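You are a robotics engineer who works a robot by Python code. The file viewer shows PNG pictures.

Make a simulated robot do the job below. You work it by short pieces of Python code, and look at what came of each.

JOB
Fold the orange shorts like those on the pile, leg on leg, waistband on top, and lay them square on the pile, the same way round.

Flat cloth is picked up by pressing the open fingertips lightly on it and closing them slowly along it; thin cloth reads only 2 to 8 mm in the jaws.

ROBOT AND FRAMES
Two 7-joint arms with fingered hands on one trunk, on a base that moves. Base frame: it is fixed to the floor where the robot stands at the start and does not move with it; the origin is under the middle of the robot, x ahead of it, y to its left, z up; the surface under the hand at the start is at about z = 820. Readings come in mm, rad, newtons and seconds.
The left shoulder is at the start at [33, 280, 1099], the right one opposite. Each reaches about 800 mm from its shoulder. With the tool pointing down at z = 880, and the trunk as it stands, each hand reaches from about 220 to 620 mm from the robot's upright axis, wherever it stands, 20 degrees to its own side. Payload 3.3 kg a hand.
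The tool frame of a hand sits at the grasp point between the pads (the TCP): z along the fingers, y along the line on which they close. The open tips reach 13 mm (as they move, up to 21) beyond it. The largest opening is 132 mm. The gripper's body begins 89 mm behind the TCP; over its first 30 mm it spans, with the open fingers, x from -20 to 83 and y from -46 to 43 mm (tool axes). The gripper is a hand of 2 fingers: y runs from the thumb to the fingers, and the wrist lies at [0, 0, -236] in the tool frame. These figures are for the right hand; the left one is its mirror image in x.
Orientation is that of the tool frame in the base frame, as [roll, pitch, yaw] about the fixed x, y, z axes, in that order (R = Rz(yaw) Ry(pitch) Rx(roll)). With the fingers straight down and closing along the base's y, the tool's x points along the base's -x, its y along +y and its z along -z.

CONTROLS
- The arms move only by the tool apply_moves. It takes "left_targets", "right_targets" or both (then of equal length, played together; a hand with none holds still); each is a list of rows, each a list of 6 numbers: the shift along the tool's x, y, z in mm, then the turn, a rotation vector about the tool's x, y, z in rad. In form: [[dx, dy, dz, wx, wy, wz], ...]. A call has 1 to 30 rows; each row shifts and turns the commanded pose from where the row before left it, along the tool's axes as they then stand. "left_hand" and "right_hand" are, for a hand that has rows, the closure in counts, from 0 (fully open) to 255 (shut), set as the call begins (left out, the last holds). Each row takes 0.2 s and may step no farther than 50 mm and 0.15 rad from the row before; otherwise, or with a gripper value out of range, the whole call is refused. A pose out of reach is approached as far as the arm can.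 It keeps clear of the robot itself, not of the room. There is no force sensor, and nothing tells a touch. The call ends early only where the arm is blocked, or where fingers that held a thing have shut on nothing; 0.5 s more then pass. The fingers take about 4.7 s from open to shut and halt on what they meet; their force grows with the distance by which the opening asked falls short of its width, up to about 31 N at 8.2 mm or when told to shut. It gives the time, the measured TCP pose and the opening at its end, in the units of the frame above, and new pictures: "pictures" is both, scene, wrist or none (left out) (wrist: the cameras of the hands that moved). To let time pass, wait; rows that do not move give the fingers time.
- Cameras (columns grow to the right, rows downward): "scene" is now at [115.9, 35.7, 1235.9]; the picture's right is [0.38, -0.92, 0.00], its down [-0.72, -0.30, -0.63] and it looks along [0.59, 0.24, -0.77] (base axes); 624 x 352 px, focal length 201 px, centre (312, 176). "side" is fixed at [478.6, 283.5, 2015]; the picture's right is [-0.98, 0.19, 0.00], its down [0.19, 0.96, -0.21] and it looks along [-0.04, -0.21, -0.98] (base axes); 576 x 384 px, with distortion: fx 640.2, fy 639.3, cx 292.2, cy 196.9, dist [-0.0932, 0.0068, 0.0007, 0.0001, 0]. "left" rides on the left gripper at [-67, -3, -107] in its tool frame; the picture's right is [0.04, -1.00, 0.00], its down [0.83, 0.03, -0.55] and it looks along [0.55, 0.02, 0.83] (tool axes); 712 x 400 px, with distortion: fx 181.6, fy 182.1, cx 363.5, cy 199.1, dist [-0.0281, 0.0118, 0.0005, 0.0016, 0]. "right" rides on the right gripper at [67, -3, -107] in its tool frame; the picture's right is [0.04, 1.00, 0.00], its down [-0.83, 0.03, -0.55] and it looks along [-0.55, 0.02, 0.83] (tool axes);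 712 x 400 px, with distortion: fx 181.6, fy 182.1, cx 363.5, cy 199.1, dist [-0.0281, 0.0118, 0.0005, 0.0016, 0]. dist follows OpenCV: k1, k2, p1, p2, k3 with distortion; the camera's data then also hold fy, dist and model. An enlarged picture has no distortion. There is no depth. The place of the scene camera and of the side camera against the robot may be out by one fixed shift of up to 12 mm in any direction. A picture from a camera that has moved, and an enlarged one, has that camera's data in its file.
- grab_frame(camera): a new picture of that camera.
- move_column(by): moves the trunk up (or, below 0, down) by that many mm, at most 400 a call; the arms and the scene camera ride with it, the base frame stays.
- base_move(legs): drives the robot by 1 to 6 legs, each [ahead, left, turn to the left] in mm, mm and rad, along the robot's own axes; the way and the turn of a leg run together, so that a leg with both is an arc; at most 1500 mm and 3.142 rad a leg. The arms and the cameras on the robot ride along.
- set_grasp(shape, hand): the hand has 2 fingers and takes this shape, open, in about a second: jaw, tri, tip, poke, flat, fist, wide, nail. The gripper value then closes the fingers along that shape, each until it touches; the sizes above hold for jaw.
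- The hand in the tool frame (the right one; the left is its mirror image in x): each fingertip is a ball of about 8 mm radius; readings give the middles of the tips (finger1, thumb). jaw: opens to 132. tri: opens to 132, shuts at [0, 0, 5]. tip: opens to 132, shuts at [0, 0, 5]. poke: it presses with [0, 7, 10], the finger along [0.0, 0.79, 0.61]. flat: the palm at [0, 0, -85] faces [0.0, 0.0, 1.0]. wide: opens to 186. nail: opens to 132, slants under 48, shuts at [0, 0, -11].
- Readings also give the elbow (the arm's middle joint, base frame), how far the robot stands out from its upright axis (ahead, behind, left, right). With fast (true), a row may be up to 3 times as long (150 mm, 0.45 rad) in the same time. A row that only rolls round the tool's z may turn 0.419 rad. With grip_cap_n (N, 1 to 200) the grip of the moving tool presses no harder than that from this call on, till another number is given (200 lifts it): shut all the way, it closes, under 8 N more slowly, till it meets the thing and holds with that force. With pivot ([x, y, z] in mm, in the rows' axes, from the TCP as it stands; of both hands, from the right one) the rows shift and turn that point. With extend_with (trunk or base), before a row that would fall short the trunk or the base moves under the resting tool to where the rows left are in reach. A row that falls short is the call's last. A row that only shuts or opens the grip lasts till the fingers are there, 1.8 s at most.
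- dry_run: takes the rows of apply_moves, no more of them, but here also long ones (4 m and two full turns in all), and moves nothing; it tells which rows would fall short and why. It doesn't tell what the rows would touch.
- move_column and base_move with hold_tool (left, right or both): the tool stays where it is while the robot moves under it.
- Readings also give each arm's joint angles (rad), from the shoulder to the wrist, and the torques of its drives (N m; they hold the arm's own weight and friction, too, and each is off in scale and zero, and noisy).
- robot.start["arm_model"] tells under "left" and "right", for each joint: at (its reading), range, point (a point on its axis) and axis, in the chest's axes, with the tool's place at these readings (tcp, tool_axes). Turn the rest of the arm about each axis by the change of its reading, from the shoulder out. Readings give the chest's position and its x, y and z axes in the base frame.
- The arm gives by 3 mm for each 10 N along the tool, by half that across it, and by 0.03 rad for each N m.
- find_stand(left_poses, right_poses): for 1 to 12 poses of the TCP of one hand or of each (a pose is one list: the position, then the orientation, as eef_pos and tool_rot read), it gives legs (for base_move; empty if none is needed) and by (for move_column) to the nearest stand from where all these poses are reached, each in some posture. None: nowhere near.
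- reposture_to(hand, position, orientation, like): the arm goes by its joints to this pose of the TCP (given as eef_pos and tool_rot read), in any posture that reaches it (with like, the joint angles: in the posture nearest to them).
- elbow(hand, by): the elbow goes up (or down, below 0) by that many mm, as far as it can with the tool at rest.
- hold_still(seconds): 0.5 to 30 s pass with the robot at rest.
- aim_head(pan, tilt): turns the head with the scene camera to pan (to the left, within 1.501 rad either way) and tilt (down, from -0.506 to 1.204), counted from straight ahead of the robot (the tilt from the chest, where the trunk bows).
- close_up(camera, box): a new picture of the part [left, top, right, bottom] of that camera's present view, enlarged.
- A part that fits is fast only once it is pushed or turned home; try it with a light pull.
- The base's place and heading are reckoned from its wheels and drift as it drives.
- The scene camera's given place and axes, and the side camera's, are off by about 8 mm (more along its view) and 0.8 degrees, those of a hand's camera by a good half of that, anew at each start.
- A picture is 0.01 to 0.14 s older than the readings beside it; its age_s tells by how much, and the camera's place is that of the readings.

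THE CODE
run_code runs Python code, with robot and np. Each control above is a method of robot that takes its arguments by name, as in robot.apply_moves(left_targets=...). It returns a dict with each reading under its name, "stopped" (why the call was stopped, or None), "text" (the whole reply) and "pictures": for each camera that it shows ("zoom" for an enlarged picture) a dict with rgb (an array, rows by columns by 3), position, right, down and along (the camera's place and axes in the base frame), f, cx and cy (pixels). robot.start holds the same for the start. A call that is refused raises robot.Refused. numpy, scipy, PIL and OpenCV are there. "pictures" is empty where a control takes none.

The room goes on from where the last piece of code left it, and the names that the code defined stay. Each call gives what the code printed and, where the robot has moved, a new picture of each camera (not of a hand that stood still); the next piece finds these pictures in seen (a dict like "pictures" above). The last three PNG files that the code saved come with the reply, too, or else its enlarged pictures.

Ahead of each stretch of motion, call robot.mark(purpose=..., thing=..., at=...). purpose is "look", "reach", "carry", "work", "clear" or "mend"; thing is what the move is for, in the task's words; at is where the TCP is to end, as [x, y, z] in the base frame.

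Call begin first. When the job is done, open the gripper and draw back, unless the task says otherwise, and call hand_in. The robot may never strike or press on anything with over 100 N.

Request:
begin()

```text
The code runs in /workdir/runs/start0.
time: 0.0
left_eef_pos: [308.4, 271.0, 1101.5]
left_tool_rot: [-3.14, 0.0, -3.136]
left_width: 131.8
left_shape: jaw
left_fingertips: [[0.2, 74.4, 5.0], [-0.3, -75.1, 4.7]]
left_joint angles: [2.929, 0.461, -2.225, 1.831, -1.459, 1.072, -2.107]
left_joint torques: [7.58, -1.97, 3.6, -3.35, 0.01, -0.13, 0.06]
left_elbow: [122.0, 390.0, 1355.0]
right_eef_pos: [283.6, -5.9, 1138.3]
right_tool_rot: [-3.14, -0.002, 3.142]
right_width: 131.8
right_shape: jaw
right_fingertips: [[0.1, 74.3, 5.5], [-0.6, -74.3, 4.8]]
right_joint angles: [2.934, -0.346, -2.103, 1.154, -1.382, 1.506, 1.26]
right_joint torques: [6.53, 7.93, -0.29, -4.16, 0.0, 0.1, -0.07]
right_elbow: [117.0, -159.0, 1351.0]
trunk travel left (down, up): [-381.0, 380.0]
robot x, y, heading: [-1.2, -0.6, -0.002]
stands out: [400.0, 280.0, 460.0, 350.0]
chest position: [15.3, 1.1, 1103.0]
chest axes: [[0.998, -0.0001, -0.063], [0.0, 1.0, -0.001], [0.063, 0.001, 0.998]]
head pan, tilt: [0.391, 0.883]
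at 0 s; pictures: scene, right, left, side
```

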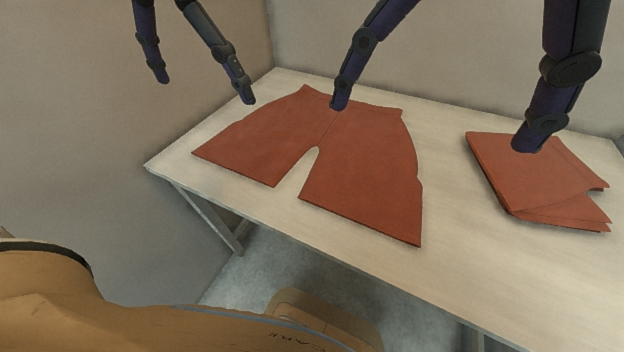

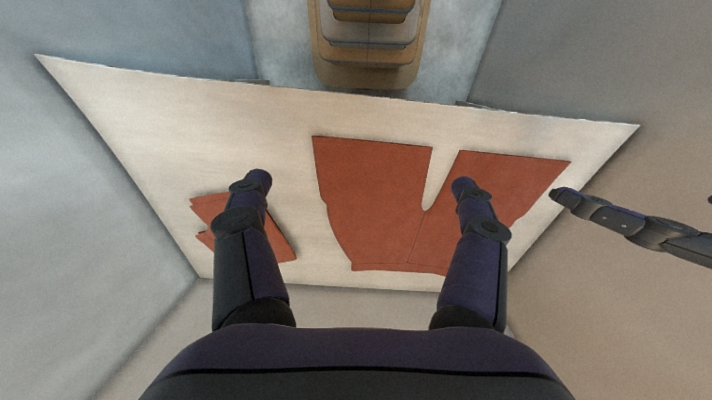

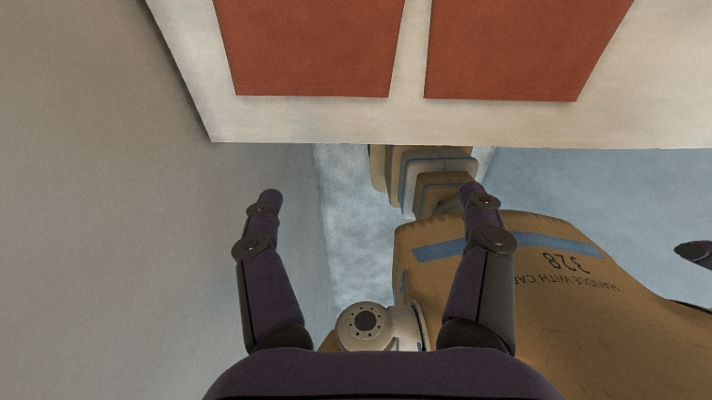

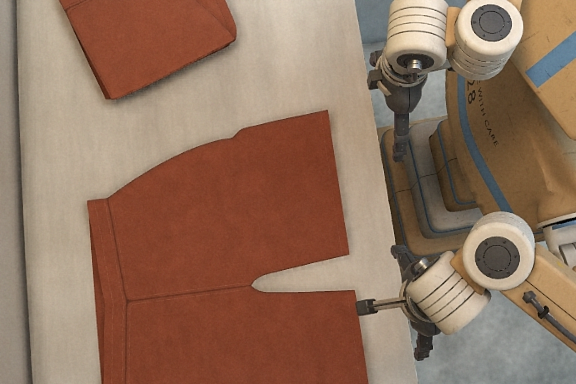

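```python
import numpy as np, cv2, json
from PIL import Image
print(robot.start.keys())
for k,v in robot.start['pictures'].items():
    print(k, {a:(b if a!='rgb' else b.shape) for a,b in v.items()})
print(robot.start['arm_model'])
z=robot.close_up(camera='scene', box=[450,110,624,250])
print(z['text'])
Image.fromarray(z['pictures']['zoom']['rgb']).save('a.png')
z=robot.close_up(camera='side', box=[40,0,260,130])
Image.fromarray(z['pictures']['zoom']['rgb']).save('b.png')
z=robot.close_up(camera='right', box=[170,170,320,280])
Image.fromarray(z['pictures']['zoom']['rgb']).save('c.png')
```

```text
dict_keys(['stopped', 'text', 'time', 'left_eef_pos', 'left_tool_rot', 'left_width', 'left_shape', 'left_fingertips', 'left_joint angles', 'left_joint torques', 'left_elbow', 'right_eef_pos', 'right_tool_rot', 'right_width', 'right_shape', 'right_fingertips', 'right_joint angles', 'right_joint torques', 'right_elbow', 'trunk travel left (down, up)', 'robot x, y, heading', 'stands out', 'chest position', 'chest axes', 'head pan, tilt', 'pictures', 'arm_model'])
scene {'position': array([ 115.9,   35.7, 1235.9]), 'right': array([ 0.3812, -0.9245,  0.    ]), 'down': array([-0.7157, -0.2951, -0.6331]), 'along': array([ 0.5853,  0.2413, -0.7741]), 'f': 201.0, 'cx': 312.0, 'cy': 176.0, 'age_s': 0.038, 'rgb': (352, 624, 3)}
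right {'position': array([ 216.3,   -8.9, 1246.4]), 'right': array([-0.0422,  0.9992, -0.0012]), 'down': array([0.8339, 0.0358, 0.5509]), 'along': array([ 0.5504,  0.0221, -0.8346]), 'f': 181.6, 'cx': 363.5, 'cy': 199.1, 'fy': 182.1, 'dist': array([-0.0281,  0.0118,  0.0005,  0.0016,  0.    ]), 'model': 'radial', 'age_s': 0.017, 'rgb': (400, 712, 3)}
left {'position': array([ 374.7,  268.9, 1208.4]), 'right': array([-0.034 , -0.9994,  0.0015]), 'down': array([-0.8325,  0.0291,  0.5532]), 'along': array([-0.5529,  0.0176, -0.8331]), 'f': 181.6, 'cx': 363.5, 'cy': 199.1, 'fy': 182.1, 'dist': array([-0.0281,  0.0118,  0.0005,  0.0016,  0.    ]), 'model': 'radial', 'age_s': 0.017, 'rgb': (400, 712, 3)}
side {'position': array([ 478.6,  283.5, 2015. ]), 'right': array([-0.9814,  0.1918,  0.    ]), 'down': array([ 0.1875,  0.9596, -0.2098]), 'along': array([-0.0402, -0.2059, -0.9777]), 'f': 640.2, 'cx': 292.2, 'cy': 196.9, 'fy': 639.3, 'dist': array([-0.0932,  0.0068,  0.0007,  0.0001,  0.    ]), 'model': 'radial', 'age_s': 0.026, 'rgb': (384, 576, 3)}
{'left': {'at': [2.92936, 0.46112, -2.22495, 1.83033, -1.45944, 1.07111, -2.10696], 'range': [[-1.15192, 2.96706], [-0.40143, 2.56563], [-2.56563, 2.56563], [0.03491, 2.51327], [-1.46608, 1.46608], [-2.00713, 2.00713], [-3.00197, 3.00197]], 'point': [[17.6, 213.1, -3.0], [17.6, 279.2, -3.0], [33.9, 318.0, 73.6], [90.9, 388.4, 258.4], [219.3, 236.8, 281.1], [274.7, 268.8, 250.8], [278.3, 268.8, 195.9]], 'axis': [[0.0001, -1.0, -0.001], [-0.9781, -0.0003, 0.2083], [-0.1865, -0.4441, -0.8763], [0.7197, 0.5454, -0.4296], [-0.3519, -0.2469, -0.9029], [-0.5148, 0.8566, -0.0336], [-0.0656, -0.0003, 0.9978]], 'slides': [False, False, False, False, False, False, False], 'tcp': [290.2, 268.9, 15.0], 'tool_axes': [[-0.9978, -0.0059, -0.0656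], [-0.0059, 1.0, 0.0], [0.0656, 0.0003, -0.9978]]}, 'right': {'at': [2.93303, -0.3454, -2.10312, 1.15314, -1.38265, 1.50535, 1.2603], 'range': [[-1.15192, 2.96706], [-0.40143, 2.56563], [-2.56563, 2.56563], [0.03491, 2.51327], [-1.46608, 1.46608], [-2.00713, 2.00713], [-3.00197, 3.00197]], 'point': [[17.6, -215.2, -3.4], [17.6, -281.3, -3.5], [34.5, -251.8, 77.0], [86.1, -160.0, 253.8], [180.6, 13.4, 285.7], [248.0, -8.2, 285.4], [251.5, -8.2, 230.5]], 'axis': [[0.0001, -1.0, -0.001], [0.9788, 0.0003, -0.2047], [0.1926, 0.3377, 0.9213], [-0.8786, 0.4775, 0.0086], [-0.0012, -0.0203, 0.9998], [0.3048, 0.9522, 0.0197], [0.0635, 0.0003, -0.998]], 'slides': [False, False, False, False, False, False, False], 'tcp': [263.1, -8.1, 49.5], 'tool_axes': [[-0.998, -0.0001, -0.0635], [-0.0001, 1.0, 0.0003], [0.0635, 0.0003, -0.998]]}}
2.51 times; it has an f, cx and cy of its own
at 0 s; pictures: a.png, b.png, c.png
```

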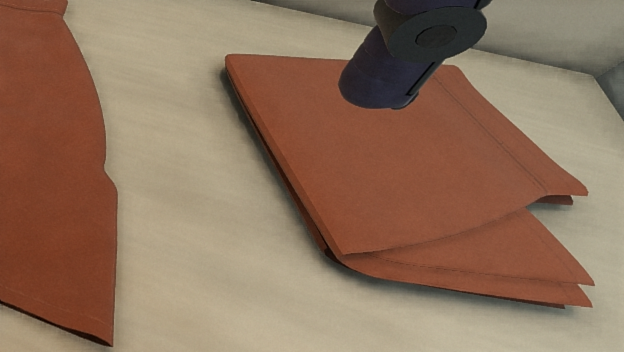

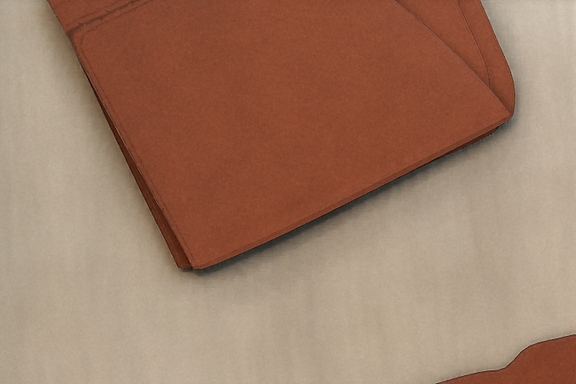

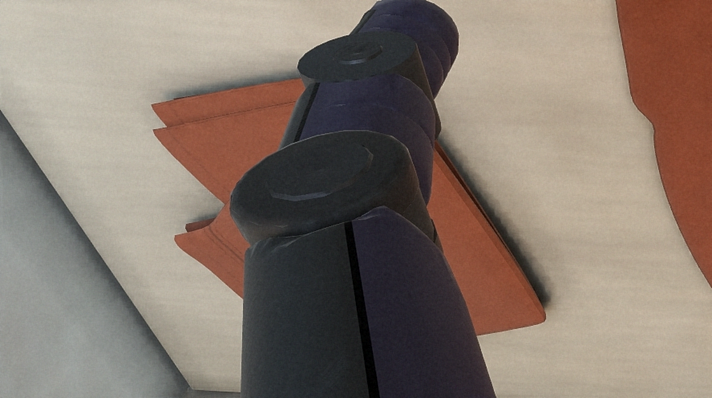

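```python
def proj(cam,P):
    P=np.asarray(P,float); d=P-cam['position']
    x=d@cam['right']; y=d@cam['down']; z=d@cam['along']
    x=x/z;y=y/z
    if 'dist' in cam and cam['dist'] is not None:
        k1,k2,p1,p2,k3=cam['dist']; r2=x*x+y*y
        rad=1+k1*r2+k2*r2**2+k3*r2**3
        x,y=x*rad+2*p1*x*y+p2*(r2+2*x*x), y*rad+p1*(r2+2*y*y)+2*p2*x*y
    u=cam['f']*x+cam['cx']; v=cam.get('fy',cam['f'])*y+cam['cy']
    u=np.where(z>0,u,-1e4)
    return np.stack([u,v],-1)
def ray(cam,u,v):
    K=np.array([[cam['f'],0,cam['cx']],[0,cam.get('fy',cam['f']),cam['cy']],[0,0,1]])
    D=np.array(cam.get('dist',np.zeros(5)),float)
    p=cv2.undistortPoints(np.array([[[u,v]]],float),K,D)[0,0]
    d=cam['right']*p[0]+cam['down']*p[1]+cam['along']
    return d/np.linalg.norm(d)
def bp(cam,u,v,z=820):
    d=ray(cam,u,v); return cam['position']+d*(z-cam['position'][2])/d[2]
def tri(obs):
    A=np.zeros((3,3));b=np.zeros(3)
    for cam,u,v in obs:
        d=ray(cam,u,v);M=np.eye(3)-np.outer(d,d);A+=M;b+=M@cam['position']
    P=np.linalg.solve(A,b)
    return P,[float(np.linalg.norm(np.cross(P-c['position'],ray(c,u,v)))) for c,u,v in obs]
def ortho(cam,z=820,xr=(250,950),yr=(-650,650),s=1.0,grid=True):
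    xs=np.arange(xr[1],xr[0],-1/s); ys=np.arange(yr[1],yr[0],-1/s)
    X,Y=np.meshgrid(xs,ys,indexing='ij')
    uv=proj(cam,np.stack([X,Y,np.full_like(X,z)],-1)).astype(np.float32)
    im=cv2.remap(cam['rgb'],uv[...,0],uv[...,1],cv2.INTER_CUBIC)
    im=np.ascontiguousarray(im)
    if grid:
        ov=im.copy()
        for x in range(int(np.ceil(xr[0]/100))*100,xr[1]+1,100):
            r=int((xr[1]-x)*s); cv2.line(ov,(0,r),(im.shape[1],r),(0,255,255),1); cv2.putText(im,str(x),(2,r-2),0,0.4,(255,255,0),1);cv2.putText(ov,str(x),(2,r-2),0,0.4,(255,255,0),1)
        for y in range(int(np.ceil(yr[0]/100))*100,yr[1]+1,100):
            c=int((yr[1]-y)*s); cv2.line(ov,(c,0),(c,im.shape[0]),(0,255,255),1); cv2.putText(im,str(y),(c+2,12),0,0.4,(255,255,0),1);cv2.putText(ov,str(y),(c+2,12),0,0.4,(255,255,0),1)
        im=cv2.addWeighted(im,0.7,ov,0.3,0)
    return im
def save(im,n): Image.fromarray(im).save(n)
S0=robot.start['pictures']
save(ortho(S0['scene']),'a.png');save(ortho(S0['side']),'b.png');save(ortho(S0['right']),'c.png')
```

```text
at 0 s; pictures: a.png, b.png, c.png
```

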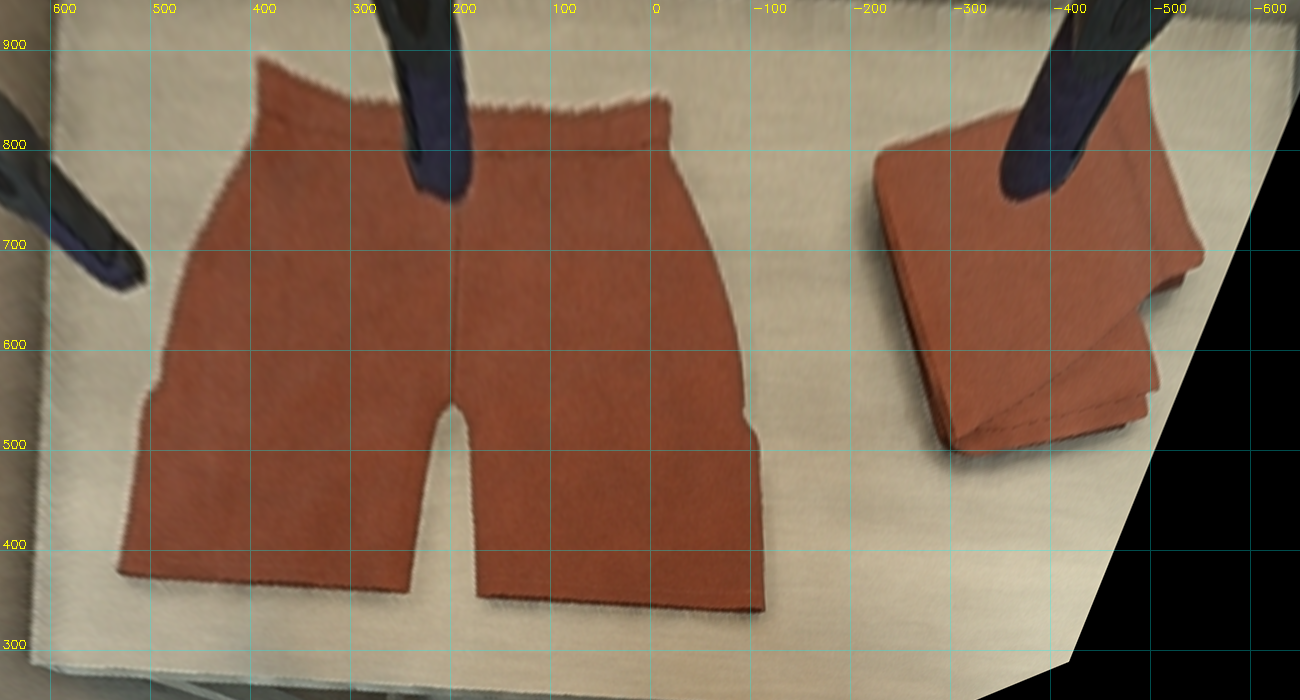

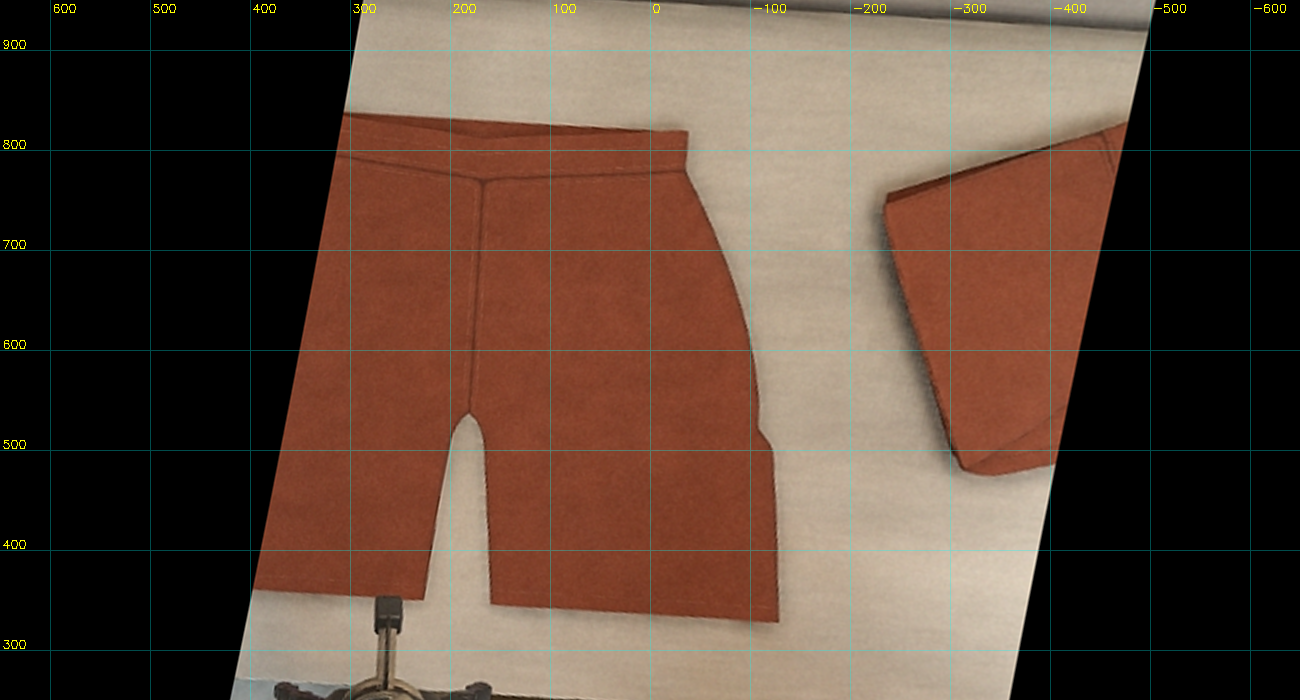

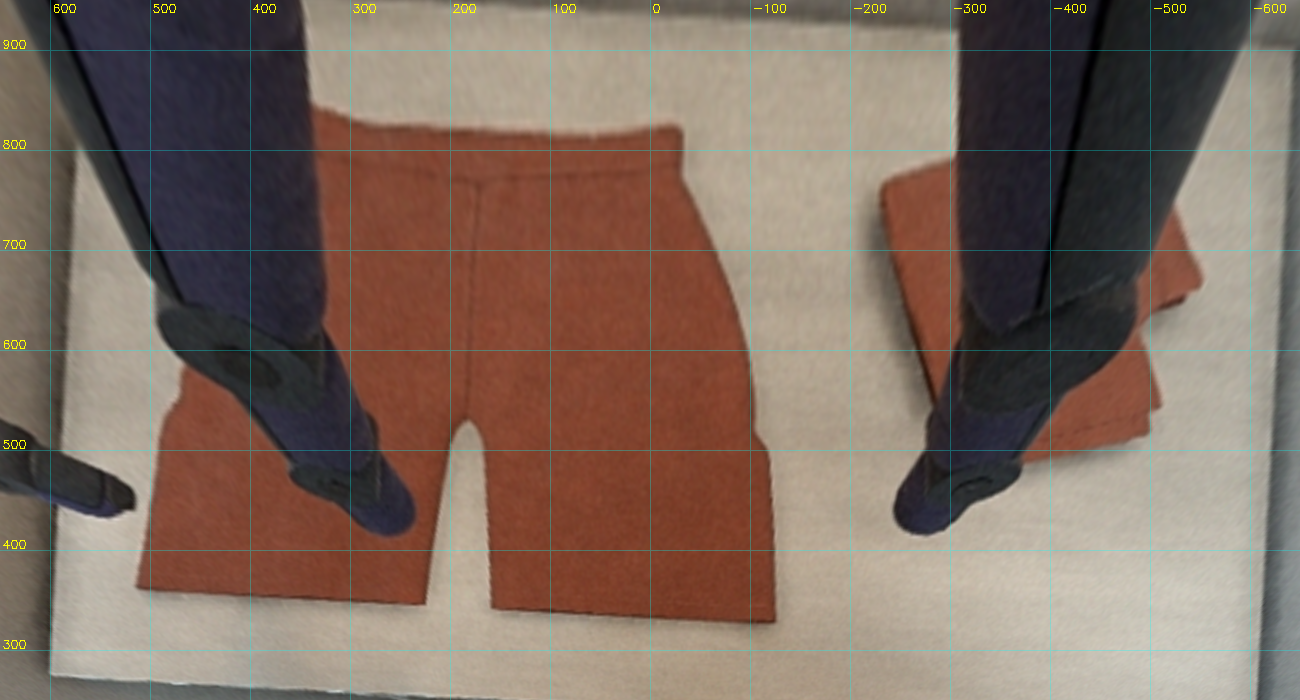

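```python
z1=robot.close_up(camera='left', box=[300,100,620,300]); save(z1['pictures']['zoom']['rgb'],'a.png')
z2=robot.close_up(camera='right', box=[230,0,500,130]); save(z2['pictures']['zoom']['rgb'],'b.png')
z3=robot.close_up(camera='side', box=[340,60,576,300]); save(z3['pictures']['zoom']['rgb'],'c.png')
print([m for m in dir(robot) if not m.startswith('_')])
pi=np.pi
for p in [(820,-30,830),(840,380,830),(750,-235,860),(700,200,830)]:
    print(p,robot.find_stand(left_poses=[list(p)+[pi,0,pi]])['text'])
```

```text
['Refused', 'start']
(820, -30, 830) legs: [[150.0, 0.0, 0.0], [0.0, 0.0, -1.047]]
by: 0.0
(840, 380, 830) legs: [[150.0, 150.0, 0.0], [0.0, 0.0, -1.047]]
by: 0.0
(750, -235, 860) legs: [[150.0, -75.0, 0.0], [0.0, 0.0, -1.047]]
by: 0.0
(700, 200, 830) legs: [[150.0, 0.0, 0.0], [0.0, 0.0, -0.262]]
by: 0.0
at 0 s; pictures: scene, side, a.png, b.png, c.png
```

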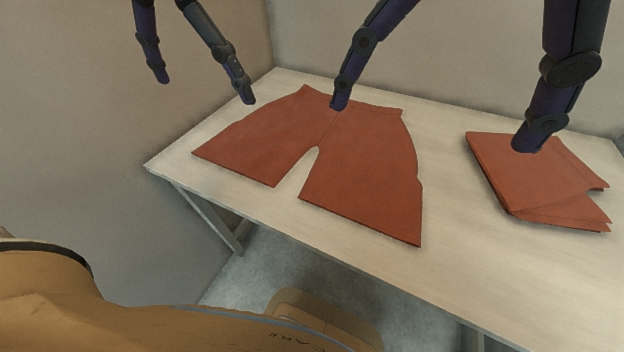

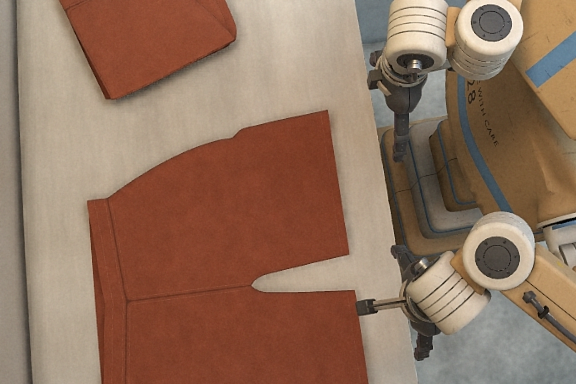

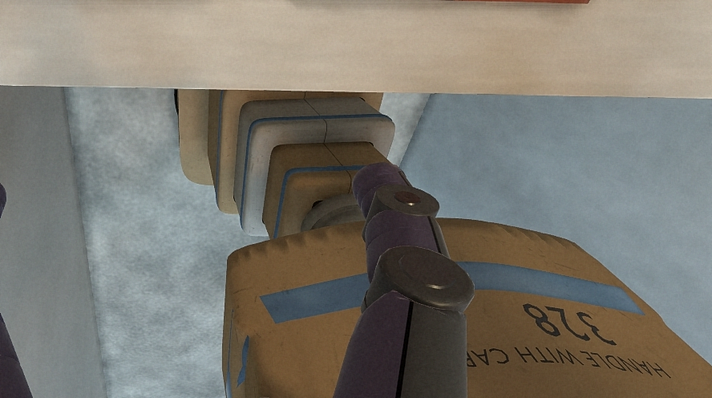

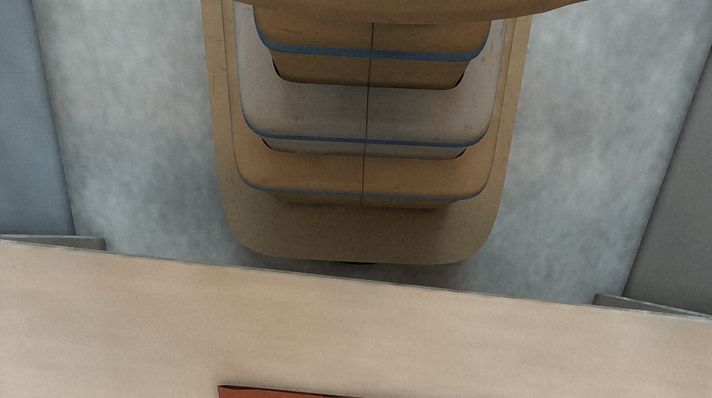

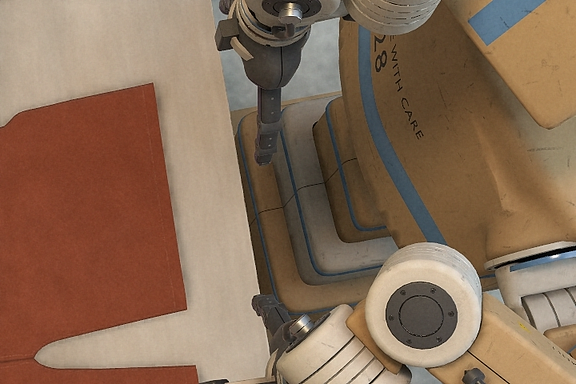

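```python
L=z1['pictures']['zoom'];R=z2['pictures']['zoom'];Sd=z3['pictures']['zoom']
print(tri([(R,371,55),(Sd,340,165),(L,355,168)]))
print(tri([(R,365,142),(Sd,300,190),(L,327,117)]))
print(tri([(R,363,195),(Sd,255,215)]))
for z in (0,150,250,300): print(z,bp(R,360,263,z))
# chest front
for z in (850,900,950,1000,1050): print(z,bp(R,371,22,z),bp(L,420,219,z),bp(Sd,345,120,z))
# table: hem corners
sc,sd,rc,lc=S0['scene'],S0['side'],S0['right'],S0['left']
print('hem R outer',tri([(rc,312,136),(lc,576,101),(sd,328,110)]))
print('hem R inner',tri([(rc,432,147),(lc,424,98),(sd,348,255)]))
print('hem L inner',tri([(rc,460,150),(lc,388,97),(sd,355,290)]))
print('hem L outer',tri([(rc,571,161),(lc,236,95)]))
print('table corner',tri([(rc,640,124),(lc,211,141),(sc,143,165)]))
for u,v in [(34,54),(640,124),(250,85),(460,105),(199,278)]: print(bp(rc,u,v))
save(ortho(lc,xr=(150,650),yr=(-300,700)),'a.png')
```

```text
(array([100.70504224,  -0.76460599, 739.37746332]), [2.2813518660620624, 5.63859786616006, 6.532401675085974])
(array([131.81059317,  -1.2690556 , 613.43620539]), [0.6395380956106034, 6.382997393015198, 5.747211788191365])
(array([167.71562963,  -0.56367815, 467.47748822]), [1.5597227327182261, 1.5597227327182857])
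0 [259.59198075   5.59169328   0.        ]
150 [254.38193814   3.8476673  150.        ]
250 [250.9085764   2.6849833 250.       ]
300 [249.17189553   2.10364131 300.        ]
850 [110.65156251  -3.81611759 850.        ] [ 92.76362149 -40.7211055  850.        ] [111.43081022 -25.46497284 850.        ]
900 [123.97755109  -4.4573742  900.        ] [132.09626358   2.47380319 900.        ] [127.18914455 -12.20467358 900.        ]
950 [137.30353967  -5.09863081 950.        ] [171.42890567  45.66871188 950.        ] [142.94747887   1.05562569 950.        ]
1000 [ 150.62952826   -5.73988742 1000.        ] [ 210.76154776   88.86362058 1000.        ] [ 158.7058132    14.31592495 1000.        ]
1050 [ 163.95551684   -6.38114403 1050.        ] [ 250.09418985  132.05852927 1050.        ] [ 174.46414752   27.57622421 1050.        ]
hem R outer (array([ 327.60649902, -122.09712657,  831.14897038]), [2.005359628918696, 1.1323375840482868, 0.9434499260620576])
hem R inner (array([344.18574554, 158.55937386, 820.0357965 ]), [1.4092736062763098, 4.008973543425706, 4.851897654249046])
hem L inner (array([346.91527443, 226.04159468, 822.30396809]), [0.9977379497648147, 2.756993668248045, 3.01897467087134])
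hem L outer (array([359.86270419, 506.50705226, 825.66225955]), [0.5792799269527256, 0.5792799269526963])
table corner (array([277.91808943, 592.29072157, 830.67110848]), [6.809778877075721, 2.6683937092808767, 6.562924804663222])
[ 212.00003268 -602.17915282  820.        ]
[274.04783242 599.0262269  820.        ]
[ 232.49472491 -238.3261458   820.        ]
[251.1824047  195.82271296 820.        ]
[ 907.613294  -649.0630259  820.       ]
at 0 s; pictures: a.png
```

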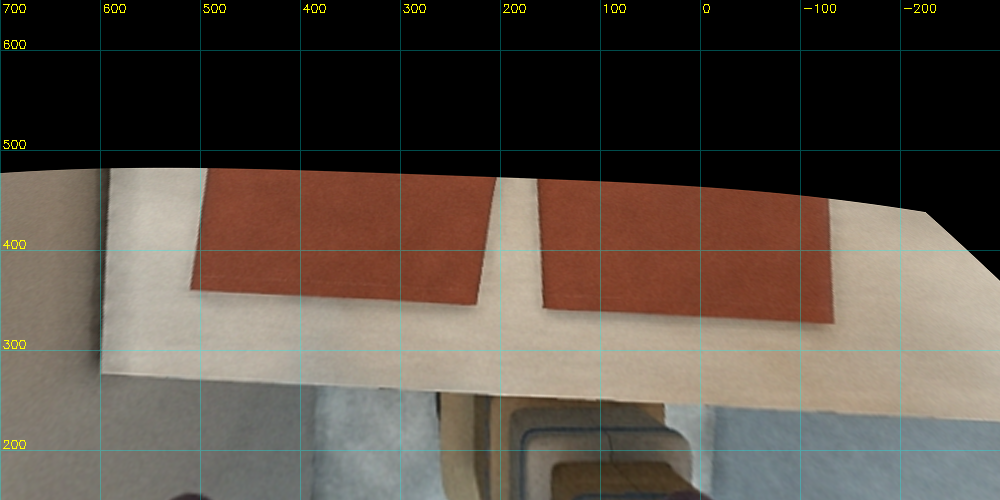

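```python
import time
print('left wall/floor',[bp(lc,u,v,0).round() for u,v in [(314,150),(322,220),(333,295)]],[bp(rc,u,v,0).round() for u,v in [(502,3),(466,98)]],[bp(sc,u,v,0).round() for u,v in [(200,300),(245,235)]])
print('right wall/floor',[bp(lc,u,v,0).round() for u,v in [(493,150),(480,178)]],[bp(rc,u,v,0).round() for u,v in [(244,3),(258,78)]])
print('legs',bp(sc,240,255,0))
z=robot.close_up(camera='scene', box=[120,140,330,300]); save(z['pictures']['zoom']['rgb'],'a.png'); zl=z['pictures']['zoom']
z=robot.close_up(camera='scene', box=[400,260,600,352]); save(z['pictures']['zoom']['rgb'],'b.png'); zr=z['pictures']['zoom']
z=robot.close_up(camera='scene', box=[270,70,420,155]); save(z['pictures']['zoom']['rgb'],'c.png'); zw=z['pictures']['zoom']
```

```text
left wall/floor [array([-16., 618.,   0.]), array([-631.,  661.,    0.]), array([-1838.,   723.,     0.])] [array([-123.,  643.,   -0.]), array([279., 613.,   0.])] [array([ 43., 645.,   0.]), array([435., 632.,   0.])]
right wall/floor [array([ -56., -603.,    0.]), array([-269., -582.,    0.])] [array([ -75., -606.,    0.]), array([ 227., -623.,    0.])]
legs [ 3.18219275e+02  5.87216671e+02 -2.27373675e-13]
at 0 s; pictures: a.png, b.png, c.png
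```

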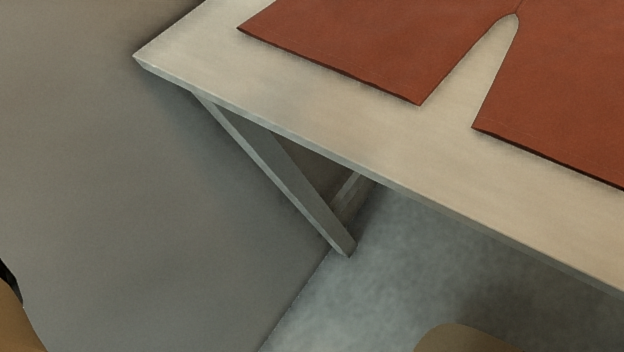

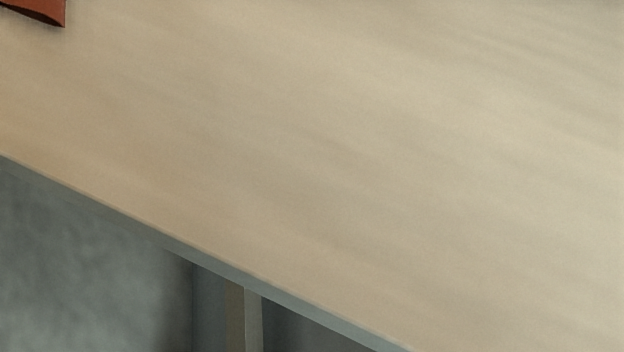

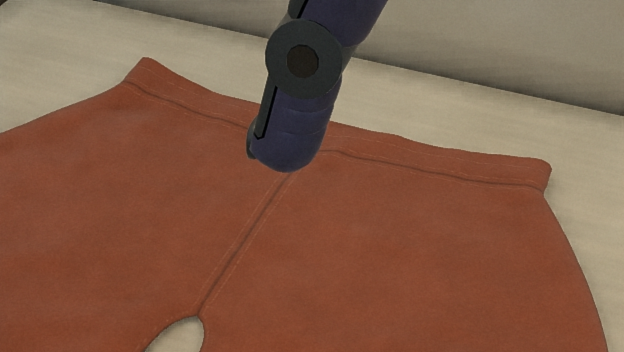

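```python
from scipy.spatial.transform import Rotation as Rot
from scipy.optimize import least_squares
AM=robot.start['arm_model']
ST=robot.start
CH0=np.array(ST['chest position']); CA0=np.array(ST['chest axes']).T
def Rz(a): return Rot.from_rotvec([0,0,a]).as_matrix()
def fk(h,q,full=False):
    m=AM[h];R=np.eye(3);t=np.zeros(3);pts=[]
    for i in range(7):
        a=np.array(m['axis'][i]);a=a/np.linalg.norm(a);p=np.array(m['point'][i])
        pts.append(R@p+t)
        Ri=Rot.from_rotvec(a*(q[i]-m['at'][i])).as_matrix()
        t=R@(p-Ri@p)+t;R=R@Ri
    P=R@np.array(m['tcp'])+t; RR=R@np.array(m['tool_axes']).T
    P=CA0@P+CH0;RR=CA0@RR
    if full: return P,RR,np.array([CA0@p+CH0 for p in pts])
    return P,RR
for h in ('left','right'):
    P,R_,pts=fk(h,AM[h]['at'],True);print(P,R_.round(3));print(pts.round())
    print(np.linalg.norm(pts[3]-pts[1]),np.linalg.norm(pts[5]-pts[3]),np.linalg.norm(P-pts[5]))
    # max reach
    for e in (0.035,0.2,0.4,0.6,0.8,1.0):
        ds=[]
        for q5 in (-1.4,0,1.4):
            q=list(AM[h]['at']);q[3]=e;q[4]=q5;pts=fk(h,q,True)[2];ds.append(np.linalg.norm(pts[5]-pts[1]).round())
        print(e,ds)
```

```text
[ 305.8646   269.98598 1099.4185 ] [[-1.    -0.006  0.003]
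 [-0.006  1.    -0.001]
 [-0.003 -0.001 -1.   ]]
[[  33.  214. 1099.]
 [  33.  280. 1099.]
 [  54.  319. 1174.]
 [ 122.  390. 1355.]
 [ 252.  238. 1369.]
 [ 305.  270. 1336.]
 [ 305.  270. 1281.]]
292.61766583057647 219.4198979880366 236.3058365656306
0.035 [np.float64(507.0), np.float64(561.0), np.float64(507.0)]
0.2 [np.float64(509.0), np.float64(563.0), np.float64(509.0)]
0.4 [np.float64(508.0), np.float64(560.0), np.float64(507.0)]
0.6 [np.float64(501.0), np.float64(552.0), np.float64(501.0)]
0.8 [np.float64(490.0), np.float64(538.0), np.float64(490.0)]
1.0 [np.float64(474.0), np.float64(519.0), np.float64(474.0)]
[ 280.9923    -6.97681 1135.8338 ] [[-1.    -0.     0.   ]
 [-0.     1.    -0.001]
 [-0.    -0.001 -1.   ]]
[[  33. -214. 1099.]
 [  33. -280. 1099.]
 [  55. -251. 1178.]
 [ 117. -159. 1351.]
 [ 214.   15. 1377.]
 [ 281.   -7. 1372.]
 [ 281.   -7. 1317.]]
292.58657390859975 224.167123232998 236.37973154075246
0.035 [np.float64(507.0), np.float64(561.0), np.float64(507.0)]
0.2 [np.float64(509.0), np.float64(563.0), np.float64(509.0)]
0.4 [np.float64(508.0), np.float64(560.0), np.float64(508.0)]
0.6 [np.float64(501.0), np.float64(552.0), np.float64(501.0)]
0.8 [np.float64(490.0), np.float64(538.0), np.float64(490.0)]
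1.0 [np.float64(474.0), np.float64(519.0), np.float64(474.0)]
at 0 s; pictures: none, as the robot has not moved
```

```python
D=np.pi/180
def Rtool(az,lean=0,flip=False,side=0):
    # fingers lean by 'lean' toward azimuth az; closing line across az; side: roll of fingers toward az+90
    R0=np.diag([-1.,1,-1])
    R=Rz(az*D)@Rot.from_rotvec([side*D,0,0]).as_matrix()@Rot.from_rotvec([0,-lean*D,0]).as_matrix()@R0
    return R@Rz(np.pi) if flip else R
def to_robot(B,P,R):
    Rb=Rz(B[2]*D); return Rb.T@(np.array(P,float)-np.array([B[0],B[1],B[3] if len(B)>3 else 0])),Rb.T@R
# fast fk
def _prep(h):
    m=AM[h];A=np.array(m['axis']);A/=np.linalg.norm(A,axis=1)[:,None]
    K=[np.array([[0,-a[2],a[1]],[a[2],0,-a[0]],[-a[1],a[0],0]]) for a in A]
    return A,np.array(m['point']),K,[k@k for k in K],np.array(m['at']),np.array(m['tcp']),np.array(m['tool_axes']).T,np.array(m['range'])
PR={h:_prep(h) for h in AM}
def fkj(h,q):
    A,Pt,K,K2,at,tcp,ta,rg=PR[h];R=CA0.copy();t=CH0.copy();pts=np.zeros((7,3));ax=np.zeros((7,3))
    for i in range(7):
        pts[i]=R@Pt[i]+t;ax[i]=R@A[i];d=q[i]-at[i]
        Ri=np.eye(3)+np.sin(d)*K[i]+(1-np.cos(d))*K2[i]
        t=R@(Pt[i]-Ri@Pt[i])+t;R=R@Ri
    P=R@tcp+t;RR=R@ta
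    J=np.vstack([np.cross(ax,P-pts).T,ax.T*200])
    return P,RR,J,pts
def ik(h,P,R,q0,it=80,marg=0.02):
    rg=PR[h][7];q=np.clip(np.array(q0,float),rg[:,0]+marg,rg[:,1]-marg)
    for k in range(it):
        p,r,J,pts=fkj(h,q)
        e=np.r_[P-p,200*cv2.Rodrigues(R@r.T)[0].ravel()]
        n=np.linalg.norm(e)
        if n<0.3: break
        if n>80: e*=80/n
        free=np.ones(7,bool)
        for _ in range(3):
            Jf=J*free
            dq=Jf.T@np.linalg.solve(Jf@Jf.T+30*np.eye(6),e)
            bad=((q<=rg[:,0]+marg+1e-6)&(dq<0))|((q>=rg[:,1]-marg-1e-6)&(dq>0))
            if not bad.any(): break
            free&=~bad
        q=np.clip(q+dq,rg[:,0]+marg,rg[:,1]-marg)
    return q,n,pts
rng=np.random.default_rng(0)
def sols(h,B,P,R,n=25):
    p,r=to_robot(B,P,R);rg=PR[h][7];out=[]
    for k in range(n):
        q0=AM[h]['at'] if k==0 else rng.uniform(rg[:,0],rg[:,1])
        q,e,pts=ik(h,p,r,q0)
        if e<1: out.append((k,q.round(2),pts[3].round()))
    return out
for z in (200,300): print([bp(rc,u,v,z).round() for u,v in [(308,5),(432,5),(314,70),(420,70)]])
print('tier1',bp(R,255,25,739).round(),bp(R,490,30,739).round())
B1=(100,225,28);B2=(85,-150,28)
for nm,h,B,P,Rr in [('R start','right',B1,(820,358,830),Rtool(-3,45,True)),('R start az15','right',B1,(820,358,830),Rtool(15,45,True)),('R end','right',B2,(800,-20,835),Rtool(-3,45,True)),
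   ('L start','left',B1,(380,490,830),Rtool(-3)),('L end','left',B2,(350,-108,835),Rtool(-3))]:
    s=sols(h,B,P,Rr);print(nm,to_robot(B,P,Rr)[0].round(),len(s))
    for x in s[:7]: print('   ',x)
```

```text
[array([ -34., -250.,  200.]), array([-54., 257., 200.]), array([ 184., -248.,  200.]), array([164., 255., 200.])]
[array([ -10., -227.,  300.]), array([-28., 232., 300.]), array([ 187., -225.,  300.]), array([169., 230., 300.])]
tier1 [ 86. -89. 739.] [ 81.  87. 739.]
R start [ 698. -221.  830.] 9
    (2, array([ 1.35, -0.31, -0.36,  0.14,  0.61, -0.87,  2.  ]), array([ 303., -181., 1048.]))
    (4, array([ 1.27, -0.05, -0.84,  0.58, -0.19, -1.22,  2.88]), array([ 310., -246., 1013.]))
    (7, array([ 1.48, -0.18, -1.16,  0.15, -0.6 , -0.88, -2.91]), array([ 313., -204., 1067.]))
    (10, array([ 1.37, -0.32, -0.36,  0.1 ,  0.59, -0.86,  2.02]), array([ 304., -179., 1054.]))
    (11, array([ 1.47, -0.16, -1.15,  0.18, -0.61, -0.9 , -2.9 ]), array([ 314., -209., 1065.]))
    (17, array([ 1.27, -0.26, -0.48,  0.32,  0.58, -1.  ,  2.04]), array([ 301., -192., 1023.]))
    (18, array([ 1.41, -0.08, -1.04,  0.37, -0.55, -1.04, -2.98]), array([ 317., -232., 1049.]))
R start az15 [ 698. -221.  830.] 15
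    (0, array([ 1.81, -0.04, -2.54,  0.85, -0.66, -0.03, -1.75]), array([ 322., -252., 1128.]))
    (1, array([ 1.  , -0.14, -0.31,  0.9 ,  0.53, -1.1 ,  1.59]), array([ 280., -231.,  951.]))
    (3, array([ 1.09, -0.34,  0.11,  0.78,  0.82, -0.82,  1.04]), array([ 282., -185.,  980.]))
    (6, array([ 1.18,  0.16, -0.78,  0.89, -0.53, -1.09,  2.91]), array([ 303., -307.,  991.]))
    (7, array([ 1.81, -0.04, -2.55,  0.85, -0.66, -0.03, -1.75]), array([ 322., -252., 1128.]))
    (10, array([ 1.  , -0.09, -0.38,  0.93,  0.41, -1.14,  1.75]), array([ 281., -244.,  948.]))
    (11, array([ 1.03,  0.05, -0.53,  0.97, -0.  , -1.2 ,  2.25]), array([ 287., -280.,  953.]))
R end [ 692. -221.  835.] 19
    (1, array([ 1.25, -0.01, -0.85,  0.67, -0.27, -1.27,  2.96]), array([ 310., -257., 1009.]))
    (2, array([ 1.26, -0.01, -0.85,  0.67, -0.27, -1.27,  2.96]), array([ 310., -257., 1009.]))
    (3, array([ 1.22, -0.26, -0.48,  0.44,  0.68, -1.05,  1.93]), array([ 298., -194., 1010.]))
    (5, array([ 1.25, -0.01, -0.85,  0.68, -0.27, -1.27,  2.96]), array([ 310., -257., 1009.]))
    (6, array([ 1.23, -0.27, -0.44,  0.41,  0.71, -1.02,  1.89]), array([ 298., -191., 1014.]))
    (7, array([ 1.21, -0.24, -0.52,  0.47,  0.66, -1.08,  1.97]), array([ 298., -198., 1006.]))
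    (9, array([ 1.25, -0.01, -0.84,  0.68, -0.23, -1.27,  2.92]), array([ 309., -256., 1007.]))
L start [372. 103. 830.] 4
    (0, array([ 2.15,  0.06, -2.15,  1.78, -0.93,  0.4 , -1.98]), array([ 294.,  273., 1229.]))
    (5, array([ 2.12,  0.07, -2.11,  1.78, -0.99,  0.38, -2.  ]), array([ 298.,  278., 1222.]))
    (17, array([ 2.25, -0.01, -2.31,  1.81, -0.72,  0.45, -1.9 ]), array([ 280.,  255., 1252.]))
    (22, array([ 1.86,  0.15, -1.73,  1.7 , -1.42,  0.2 , -2.14]), array([ 318.,  297., 1160.]))
L end [254. -87. 835.] 0
at 0 s; pictures: none, as the robot has not moved
```

```python
def feas(h,p,r,seeds):
    for q0 in seeds:
        q,e,pts=ik(h,p,r,q0,it=50)
        if e<1: return q
    return None
seedsL=[AM['left']['at'],[2.15,0.06,-2.15,1.78,-0.93,0.4,-1.98],[1.5,-0.3,-1.5,1.4,-1.2,0.2,-2.0],[1.5,-0.3,-1.5,1.4,1.2,-0.2,1.0],[1.0,-0.2,-0.8,1.6,1.2,1.2,0]]
t=time.time()
for dz,side,lean in [(0,0,0),(80,0,0),(0,-15,0),(0,0,15),(0,0,-15)]:
    print('dz',dz,'side',side,'lean',lean,' y from 200 to -200')
    for x in (450,400,350,300,250):
        print(x,''.join('#' if feas('left',np.array([x,y,832-dz]),Rtool(-30,lean,False,side),seedsL) is not None else '.' for y in range(200,-201,-25)))
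print(time.time()-t)
```

```text
dz 0 side 0 lean 0  y from 200 to -200
450 ########.........
400 ##########.......
350 ##########.......
300 ###########......
250 ###########......
dz 80 side 0 lean 0  y from 200 to -200
450 ########.........
400 #########........
350 ##########.......
300 ###########......
250 ##########.......
dz 0 side -15 lean 0  y from 200 to -200
450 ##########.......
400 ############.....
350 #############....
300 #############....
250 ##############...
dz 0 side 0 lean 15  y from 200 to -200
450 ###########......
400 ############.....
350 ############.....
300 ..##########.....
250 .....######......
dz 0 side 0 lean -15  y from 200 to -200
450 ###..............
400 ######...........
350 ########.........
300 #########........
250 #########........
9.093554019927979
at 0 s; pictures: none, as the robot has not moved
```

```python
from scipy.spatial.transform import Slerp
state=dict(robot.start)
def upd(r):
    global state
    for k,v in r.items():
        if k not in('pictures',): state[k]=v
    return r
def pose(h,s=None):
    s=s or state
    return np.array(s[h+'_eef_pos'],float),Rot.from_euler('xyz',s[h+'_tool_rot']).as_matrix()
def rows_from(poses,P0,R0):
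    rows=[];P,R=P0,R0
    for p,r in poses:
        rows.append([float(x) for x in np.r_[R.T@(p-P),Rot.from_matrix(R.T@r).as_rotvec()]]);P,R=p,r
    return rows
def seg(P0,R0,P1,R1,n,ease=False):
    out=[];rv=Rot.from_matrix(R0.T@R1).as_rotvec()
    for i in range(1,n+1):
        t=i/n
        if ease: t=0.5*t+0.5*(3*t*t-2*t**3)
        out.append((P0+(np.array(P1,float)-P0)*t,R0@Rot.from_rotvec(rv*t).as_matrix()))
    return out
def base():
    b=state['robot x, y, heading'];return (b[0],b[1],b[2]/D)
def conv(Bf,Bt,P,R):
    p,r=to_robot(Bf,P,R);Rb=Rz(Bt[2]*D);return Rb@p+np.array([Bt[0],Bt[1],0]),Rb@r
def track(h,poses,q0,B):
    q=np.array(q0);out=[]
    for P,R in poses:
        p,r=to_robot(B,P,R);q,e,pts=ik(h,p,r,q);out.append((q.round(2),round(e,1),pts[3].round()))
    return out
B1=(100,170,30)
B0=base()
PL,RL=conv(B1,B0,(385,480,930),Rtool(-3))
PRr,RR=conv(B1,B0,(790,345,930),Rtool(12,47,True))
print(PL,PRr)
pl=seg(*pose('left'),PL,RL,26,True)
# right: roll the negative way
def seg_roll(P0,R0,P1,R1,n,roll):
    R1n=R1@Rz(-roll); out=seg(P0,R0,P1,R1n,n)
    return [(p,r@Rz(roll*(i+1)/n)) for i,(p,r) in enumerate(out)]
pr=seg_roll(*pose('right'),PRr,RR,26,-np.pi)
rl=rows_from(pl,*pose('left'));rr=rows_from(pr,*pose('right'))
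print(np.abs(np.array(rr)).max(0),max(np.linalg.norm(x[3:]) for x in rr))
r=robot.dry_run(left_targets=rl,right_targets=rr);print(r['text'],r.keys())
for x in track('left',pl,state['left_joint angles'],B0)[::5]:print(x)
for x in track('right',pr,state['right_joint angles'],B0)[::5]:print(x)
def elbw(B,e): return (Rz(B[2]*D)@e+np.array([B[0],B[1],0])).round()
for z in (930,830):
  for x in sols('left',B1,(385,485,z),Rtool(-3),80): print(z,x[1],elbw(B1,x[2]))
```

```text
[400.86837203 124.56398929 930.        ] [ 683.46926765 -195.41528159  930.        ]
[15.39260909 14.24626566 17.61520736  0.03173664  0.03173664  0.10930611] 0.11382307169027787
every row is in reach
left fingertips at the last pose, as now bent (base frame): [[440.0, 185.0, 924.0], [359.0, 61.0, 924.0]]
right fingertips at the last pose, as now bent (base frame): [[662.0, -268.0, 925.0], [708.0, -128.0, 925.0]] dict_keys(['stopped', 'text', 'every row is in reach', 'left fingertips at the last pose, as now bent (base frame)', 'right fingertips at the last pose, as now bent (base frame)', 'pictures'])
(array([ 2.92,  0.45, -2.24,  1.81, -1.45,  1.07, -2.12]), np.float64(0.1), array([ 126.,  387., 1355.]))
(array([ 2.82,  0.44, -2.17,  1.85, -1.34,  0.99, -2.05]), np.float64(0.3), array([ 150.,  384., 1346.]))
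(array([ 2.68,  0.39, -2.13,  1.86, -1.23,  0.89, -2.02]), np.float64(0.0), array([ 184.,  368., 1333.]))
(array([ 2.55,  0.29, -2.12,  1.81, -1.13,  0.79, -2.06]), np.float64(0.2), array([ 218.,  341., 1317.]))
(array([ 2.44,  0.18, -2.14,  1.73, -1.06,  0.72, -2.13]), np.float64(0.1), array([ 244.,  310., 1298.]))
(array([ 2.37,  0.1 , -2.17,  1.65, -1.01,  0.69, -2.2 ]), np.float64(0.0), array([ 259.,  287., 1283.]))
(array([ 2.9 , -0.33, -2.11,  1.16, -1.33,  1.44,  1.19]), np.float64(0.0), array([ 127., -164., 1350.]))
(array([ 2.77, -0.18, -2.11,  1.36, -1.12,  1.06,  0.84]), np.float64(0.0), array([ 163., -205., 1349.]))
(array([ 2.7 , -0.15, -2.3 ,  1.46, -0.89,  0.81,  0.38]), np.float64(0.0), array([ 186., -215., 1339.]))
(array([ 2.6 , -0.2 , -2.53,  1.46, -0.68,  0.58, -0.13]), np.float64(0.0), array([ 212., -207., 1318.]))
(array([ 2.35, -0.16, -2.55,  1.28, -0.8 ,  0.3 , -0.83]), np.float64(0.0), array([ 263., -218., 1267.]))
(array([ 2.04, -0.15, -2.55,  0.94, -0.83,  0.09, -1.59]), np.float64(0.0), array([ 304., -222., 1192.]))
930 [ 2.37  0.11 -2.17  1.64 -1.01  0.69 -2.21] [ 181.  550. 1283.]
930 [ 2.14  0.18 -1.81  1.55 -1.45  0.51 -2.38] [ 199.  579. 1236.]
930 [ 2.56 -0.04 -2.53  1.71 -0.47  0.8  -1.98] [ 168.  502. 1317.]
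930 [ 2.37  0.11 -2.17  1.65 -1.01  0.69 -2.21] [ 181.  550. 1283.]
930 [ 2.14  0.18 -1.81  1.55 -1.45  0.51 -2.38] [ 199.  579. 1236.]
930 [ 2.14  0.18 -1.81  1.55 -1.45  0.51 -2.38] [ 199.  579. 1236.]
830 [ 2.14  0.1  -2.22  1.68 -0.93  0.44 -2.16] [ 212.  567. 1226.]
830 [ 2.06  0.15 -2.09  1.66 -1.08  0.38 -2.22] [ 214.  580. 1207.]
830 [ 1.84  0.21 -1.74  1.58 -1.44  0.2  -2.35] [ 219.  600. 1154.]
830 [ 1.84  0.21 -1.74  1.58 -1.44  0.21 -2.35] [ 219.  600. 1155.]
830 [ 2.13  0.11 -2.21  1.68 -0.94  0.43 -2.16] [ 213.  569. 1224.]
830 [ 2.24  0.02 -2.41  1.72 -0.69  0.5  -2.06] [ 212.  543. 1249.]
830 [ 2.04  0.15 -2.06  1.65 -1.12  0.37 -2.24] [ 214.  582. 1203.]
830 [ 1.85  0.21 -1.76  1.58 -1.43  0.21 -2.35] [ 218.  600. 1157.]
830 [ 2.31 -0.05 -2.54  1.73 -0.5   0.54 -1.98] [ 212.  521. 1262.]
830 [ 2.07  0.14 -2.1   1.66 -1.07  0.39 -2.22] [ 214.  579. 1209.]
at 0 s; pictures: scene, side
```

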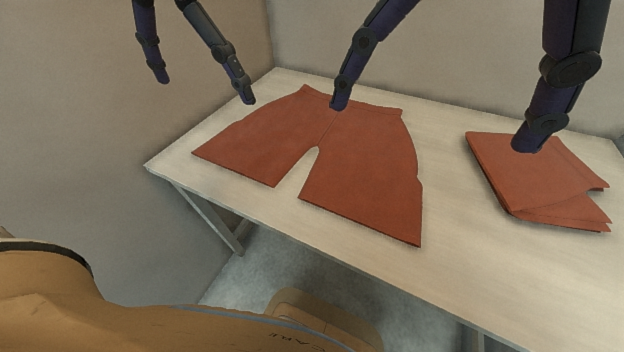

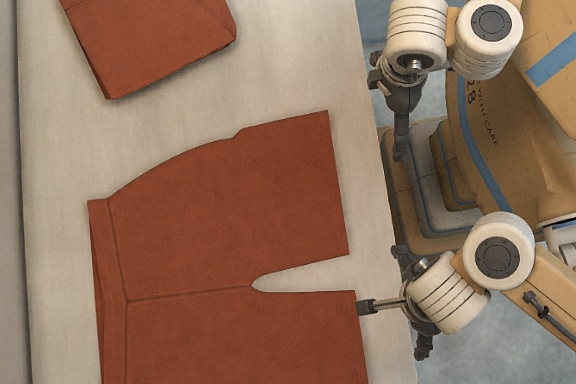

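```python
print(state['time'])
def minelb(B,P,R):
    p,r=to_robot(B,P,R)
    res=[]
    for q0 in ([2.31,-0.05,-2.56,1.73,-0.5,0.54,-1.98],[2.14,0.1,-2.22,1.68,-0.93,0.44,-2.16]):
        q,e,pts=ik('left',p,r,q0)
        res.append((round(q[2],2),int(elbw(B,pts[3])[1]),round(e)))
    return res
seedsR=[[1.81,-0.04,-2.54,0.85,-0.66,-0.03,-1.75],[1.7,-0.1,-2.2,0.5,-0.3,-0.1,-2.0]]
for B in [(100,170,30),(100,130,30),(100,100,30),(95,130,38),(95,100,38),(90,80,45),(110,150,22),(110,120,22)]:
    s=''
    for az in (-3,10,20,30):
        ok=[l for l in (35,40,45,50,55,60) if feas('right',*to_robot(B,(820,358,830),Rtool(az,l,True)),seedsR) is not None]
        s+=f' az{az}:{ok[0] if ok else None}'
    print(B,s,'| L',minelb(B,(385,485,830),Rtool(-3)),'lean20',minelb(B,(385,485,830),Rtool(-3,20)))
```

```text
0.0
(100, 170, 30)  az-3:None az10:55 az20:45 az30:40 | L [(np.float64(-2.54), 522, 0), (np.float64(-2.22), 567, 0)] lean20 [(np.float64(-2.53), 564, 0), (np.float64(-2.18), 621, 0)]
(100, 130, 30)  az-3:None az10:None az20:55 az30:50 | L [(np.float64(-2.54), 511, 0), (np.float64(-2.29), 544, 0)] lean20 [(np.float64(-2.54), 560, 0), (np.float64(-2.24), 602, 0)]
(100, 100, 30)  az-3:None az10:None az20:None az30:60 | L [(np.float64(-2.54), 501, 0), (np.float64(-2.33), 524, 0)] lean20 [(np.float64(-2.54), 553, 0), (np.float64(-2.29), 584, 0)]
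(95, 130, 38)  az-3:None az10:50 az20:40 az30:40 | L [(np.float64(-2.55), 479, 0), (np.float64(-2.29), 506, 0)] lean20 [(np.float64(-2.55), 525, 0), (np.float64(-2.21), 573, 0)]
(95, 100, 38)  az-3:None az10:55 az20:50 az30:45 | L [(np.float64(-2.55), 466, 0), (np.float64(-2.34), 485, 0)] lean20 [(np.float64(-2.54), 516, 0), (np.float64(-2.25), 553, 0)]
(90, 80, 45)  az-3:None az10:55 az20:45 az30:40 | L [(np.float64(-2.55), 423, 0), (np.float64(-2.46), 425, 0)] lean20 [(np.float64(-2.54), 476, 0), (np.float64(-2.25), 508, 0)]
(110, 150, 22)  az-3:None az10:None az20:None az30:55 | L [(np.float64(-2.55), 551, 0), (np.float64(-2.26), 590, 0)] lean20 [(np.float64(-2.54), 598, 0), (np.float64(-2.26), 636, 0)]
(110, 120, 22)  az-3:None az10:None az20:None az30:None | L [(np.float64(-2.55), 544, 0), (np.float64(-2.32), 573, 0)] lean20 [(np.float64(-2.55), 596, 0), (np.float64(-2.31), 623, 0)]
at 0 s; pictures: none, as the robot has not moved
```

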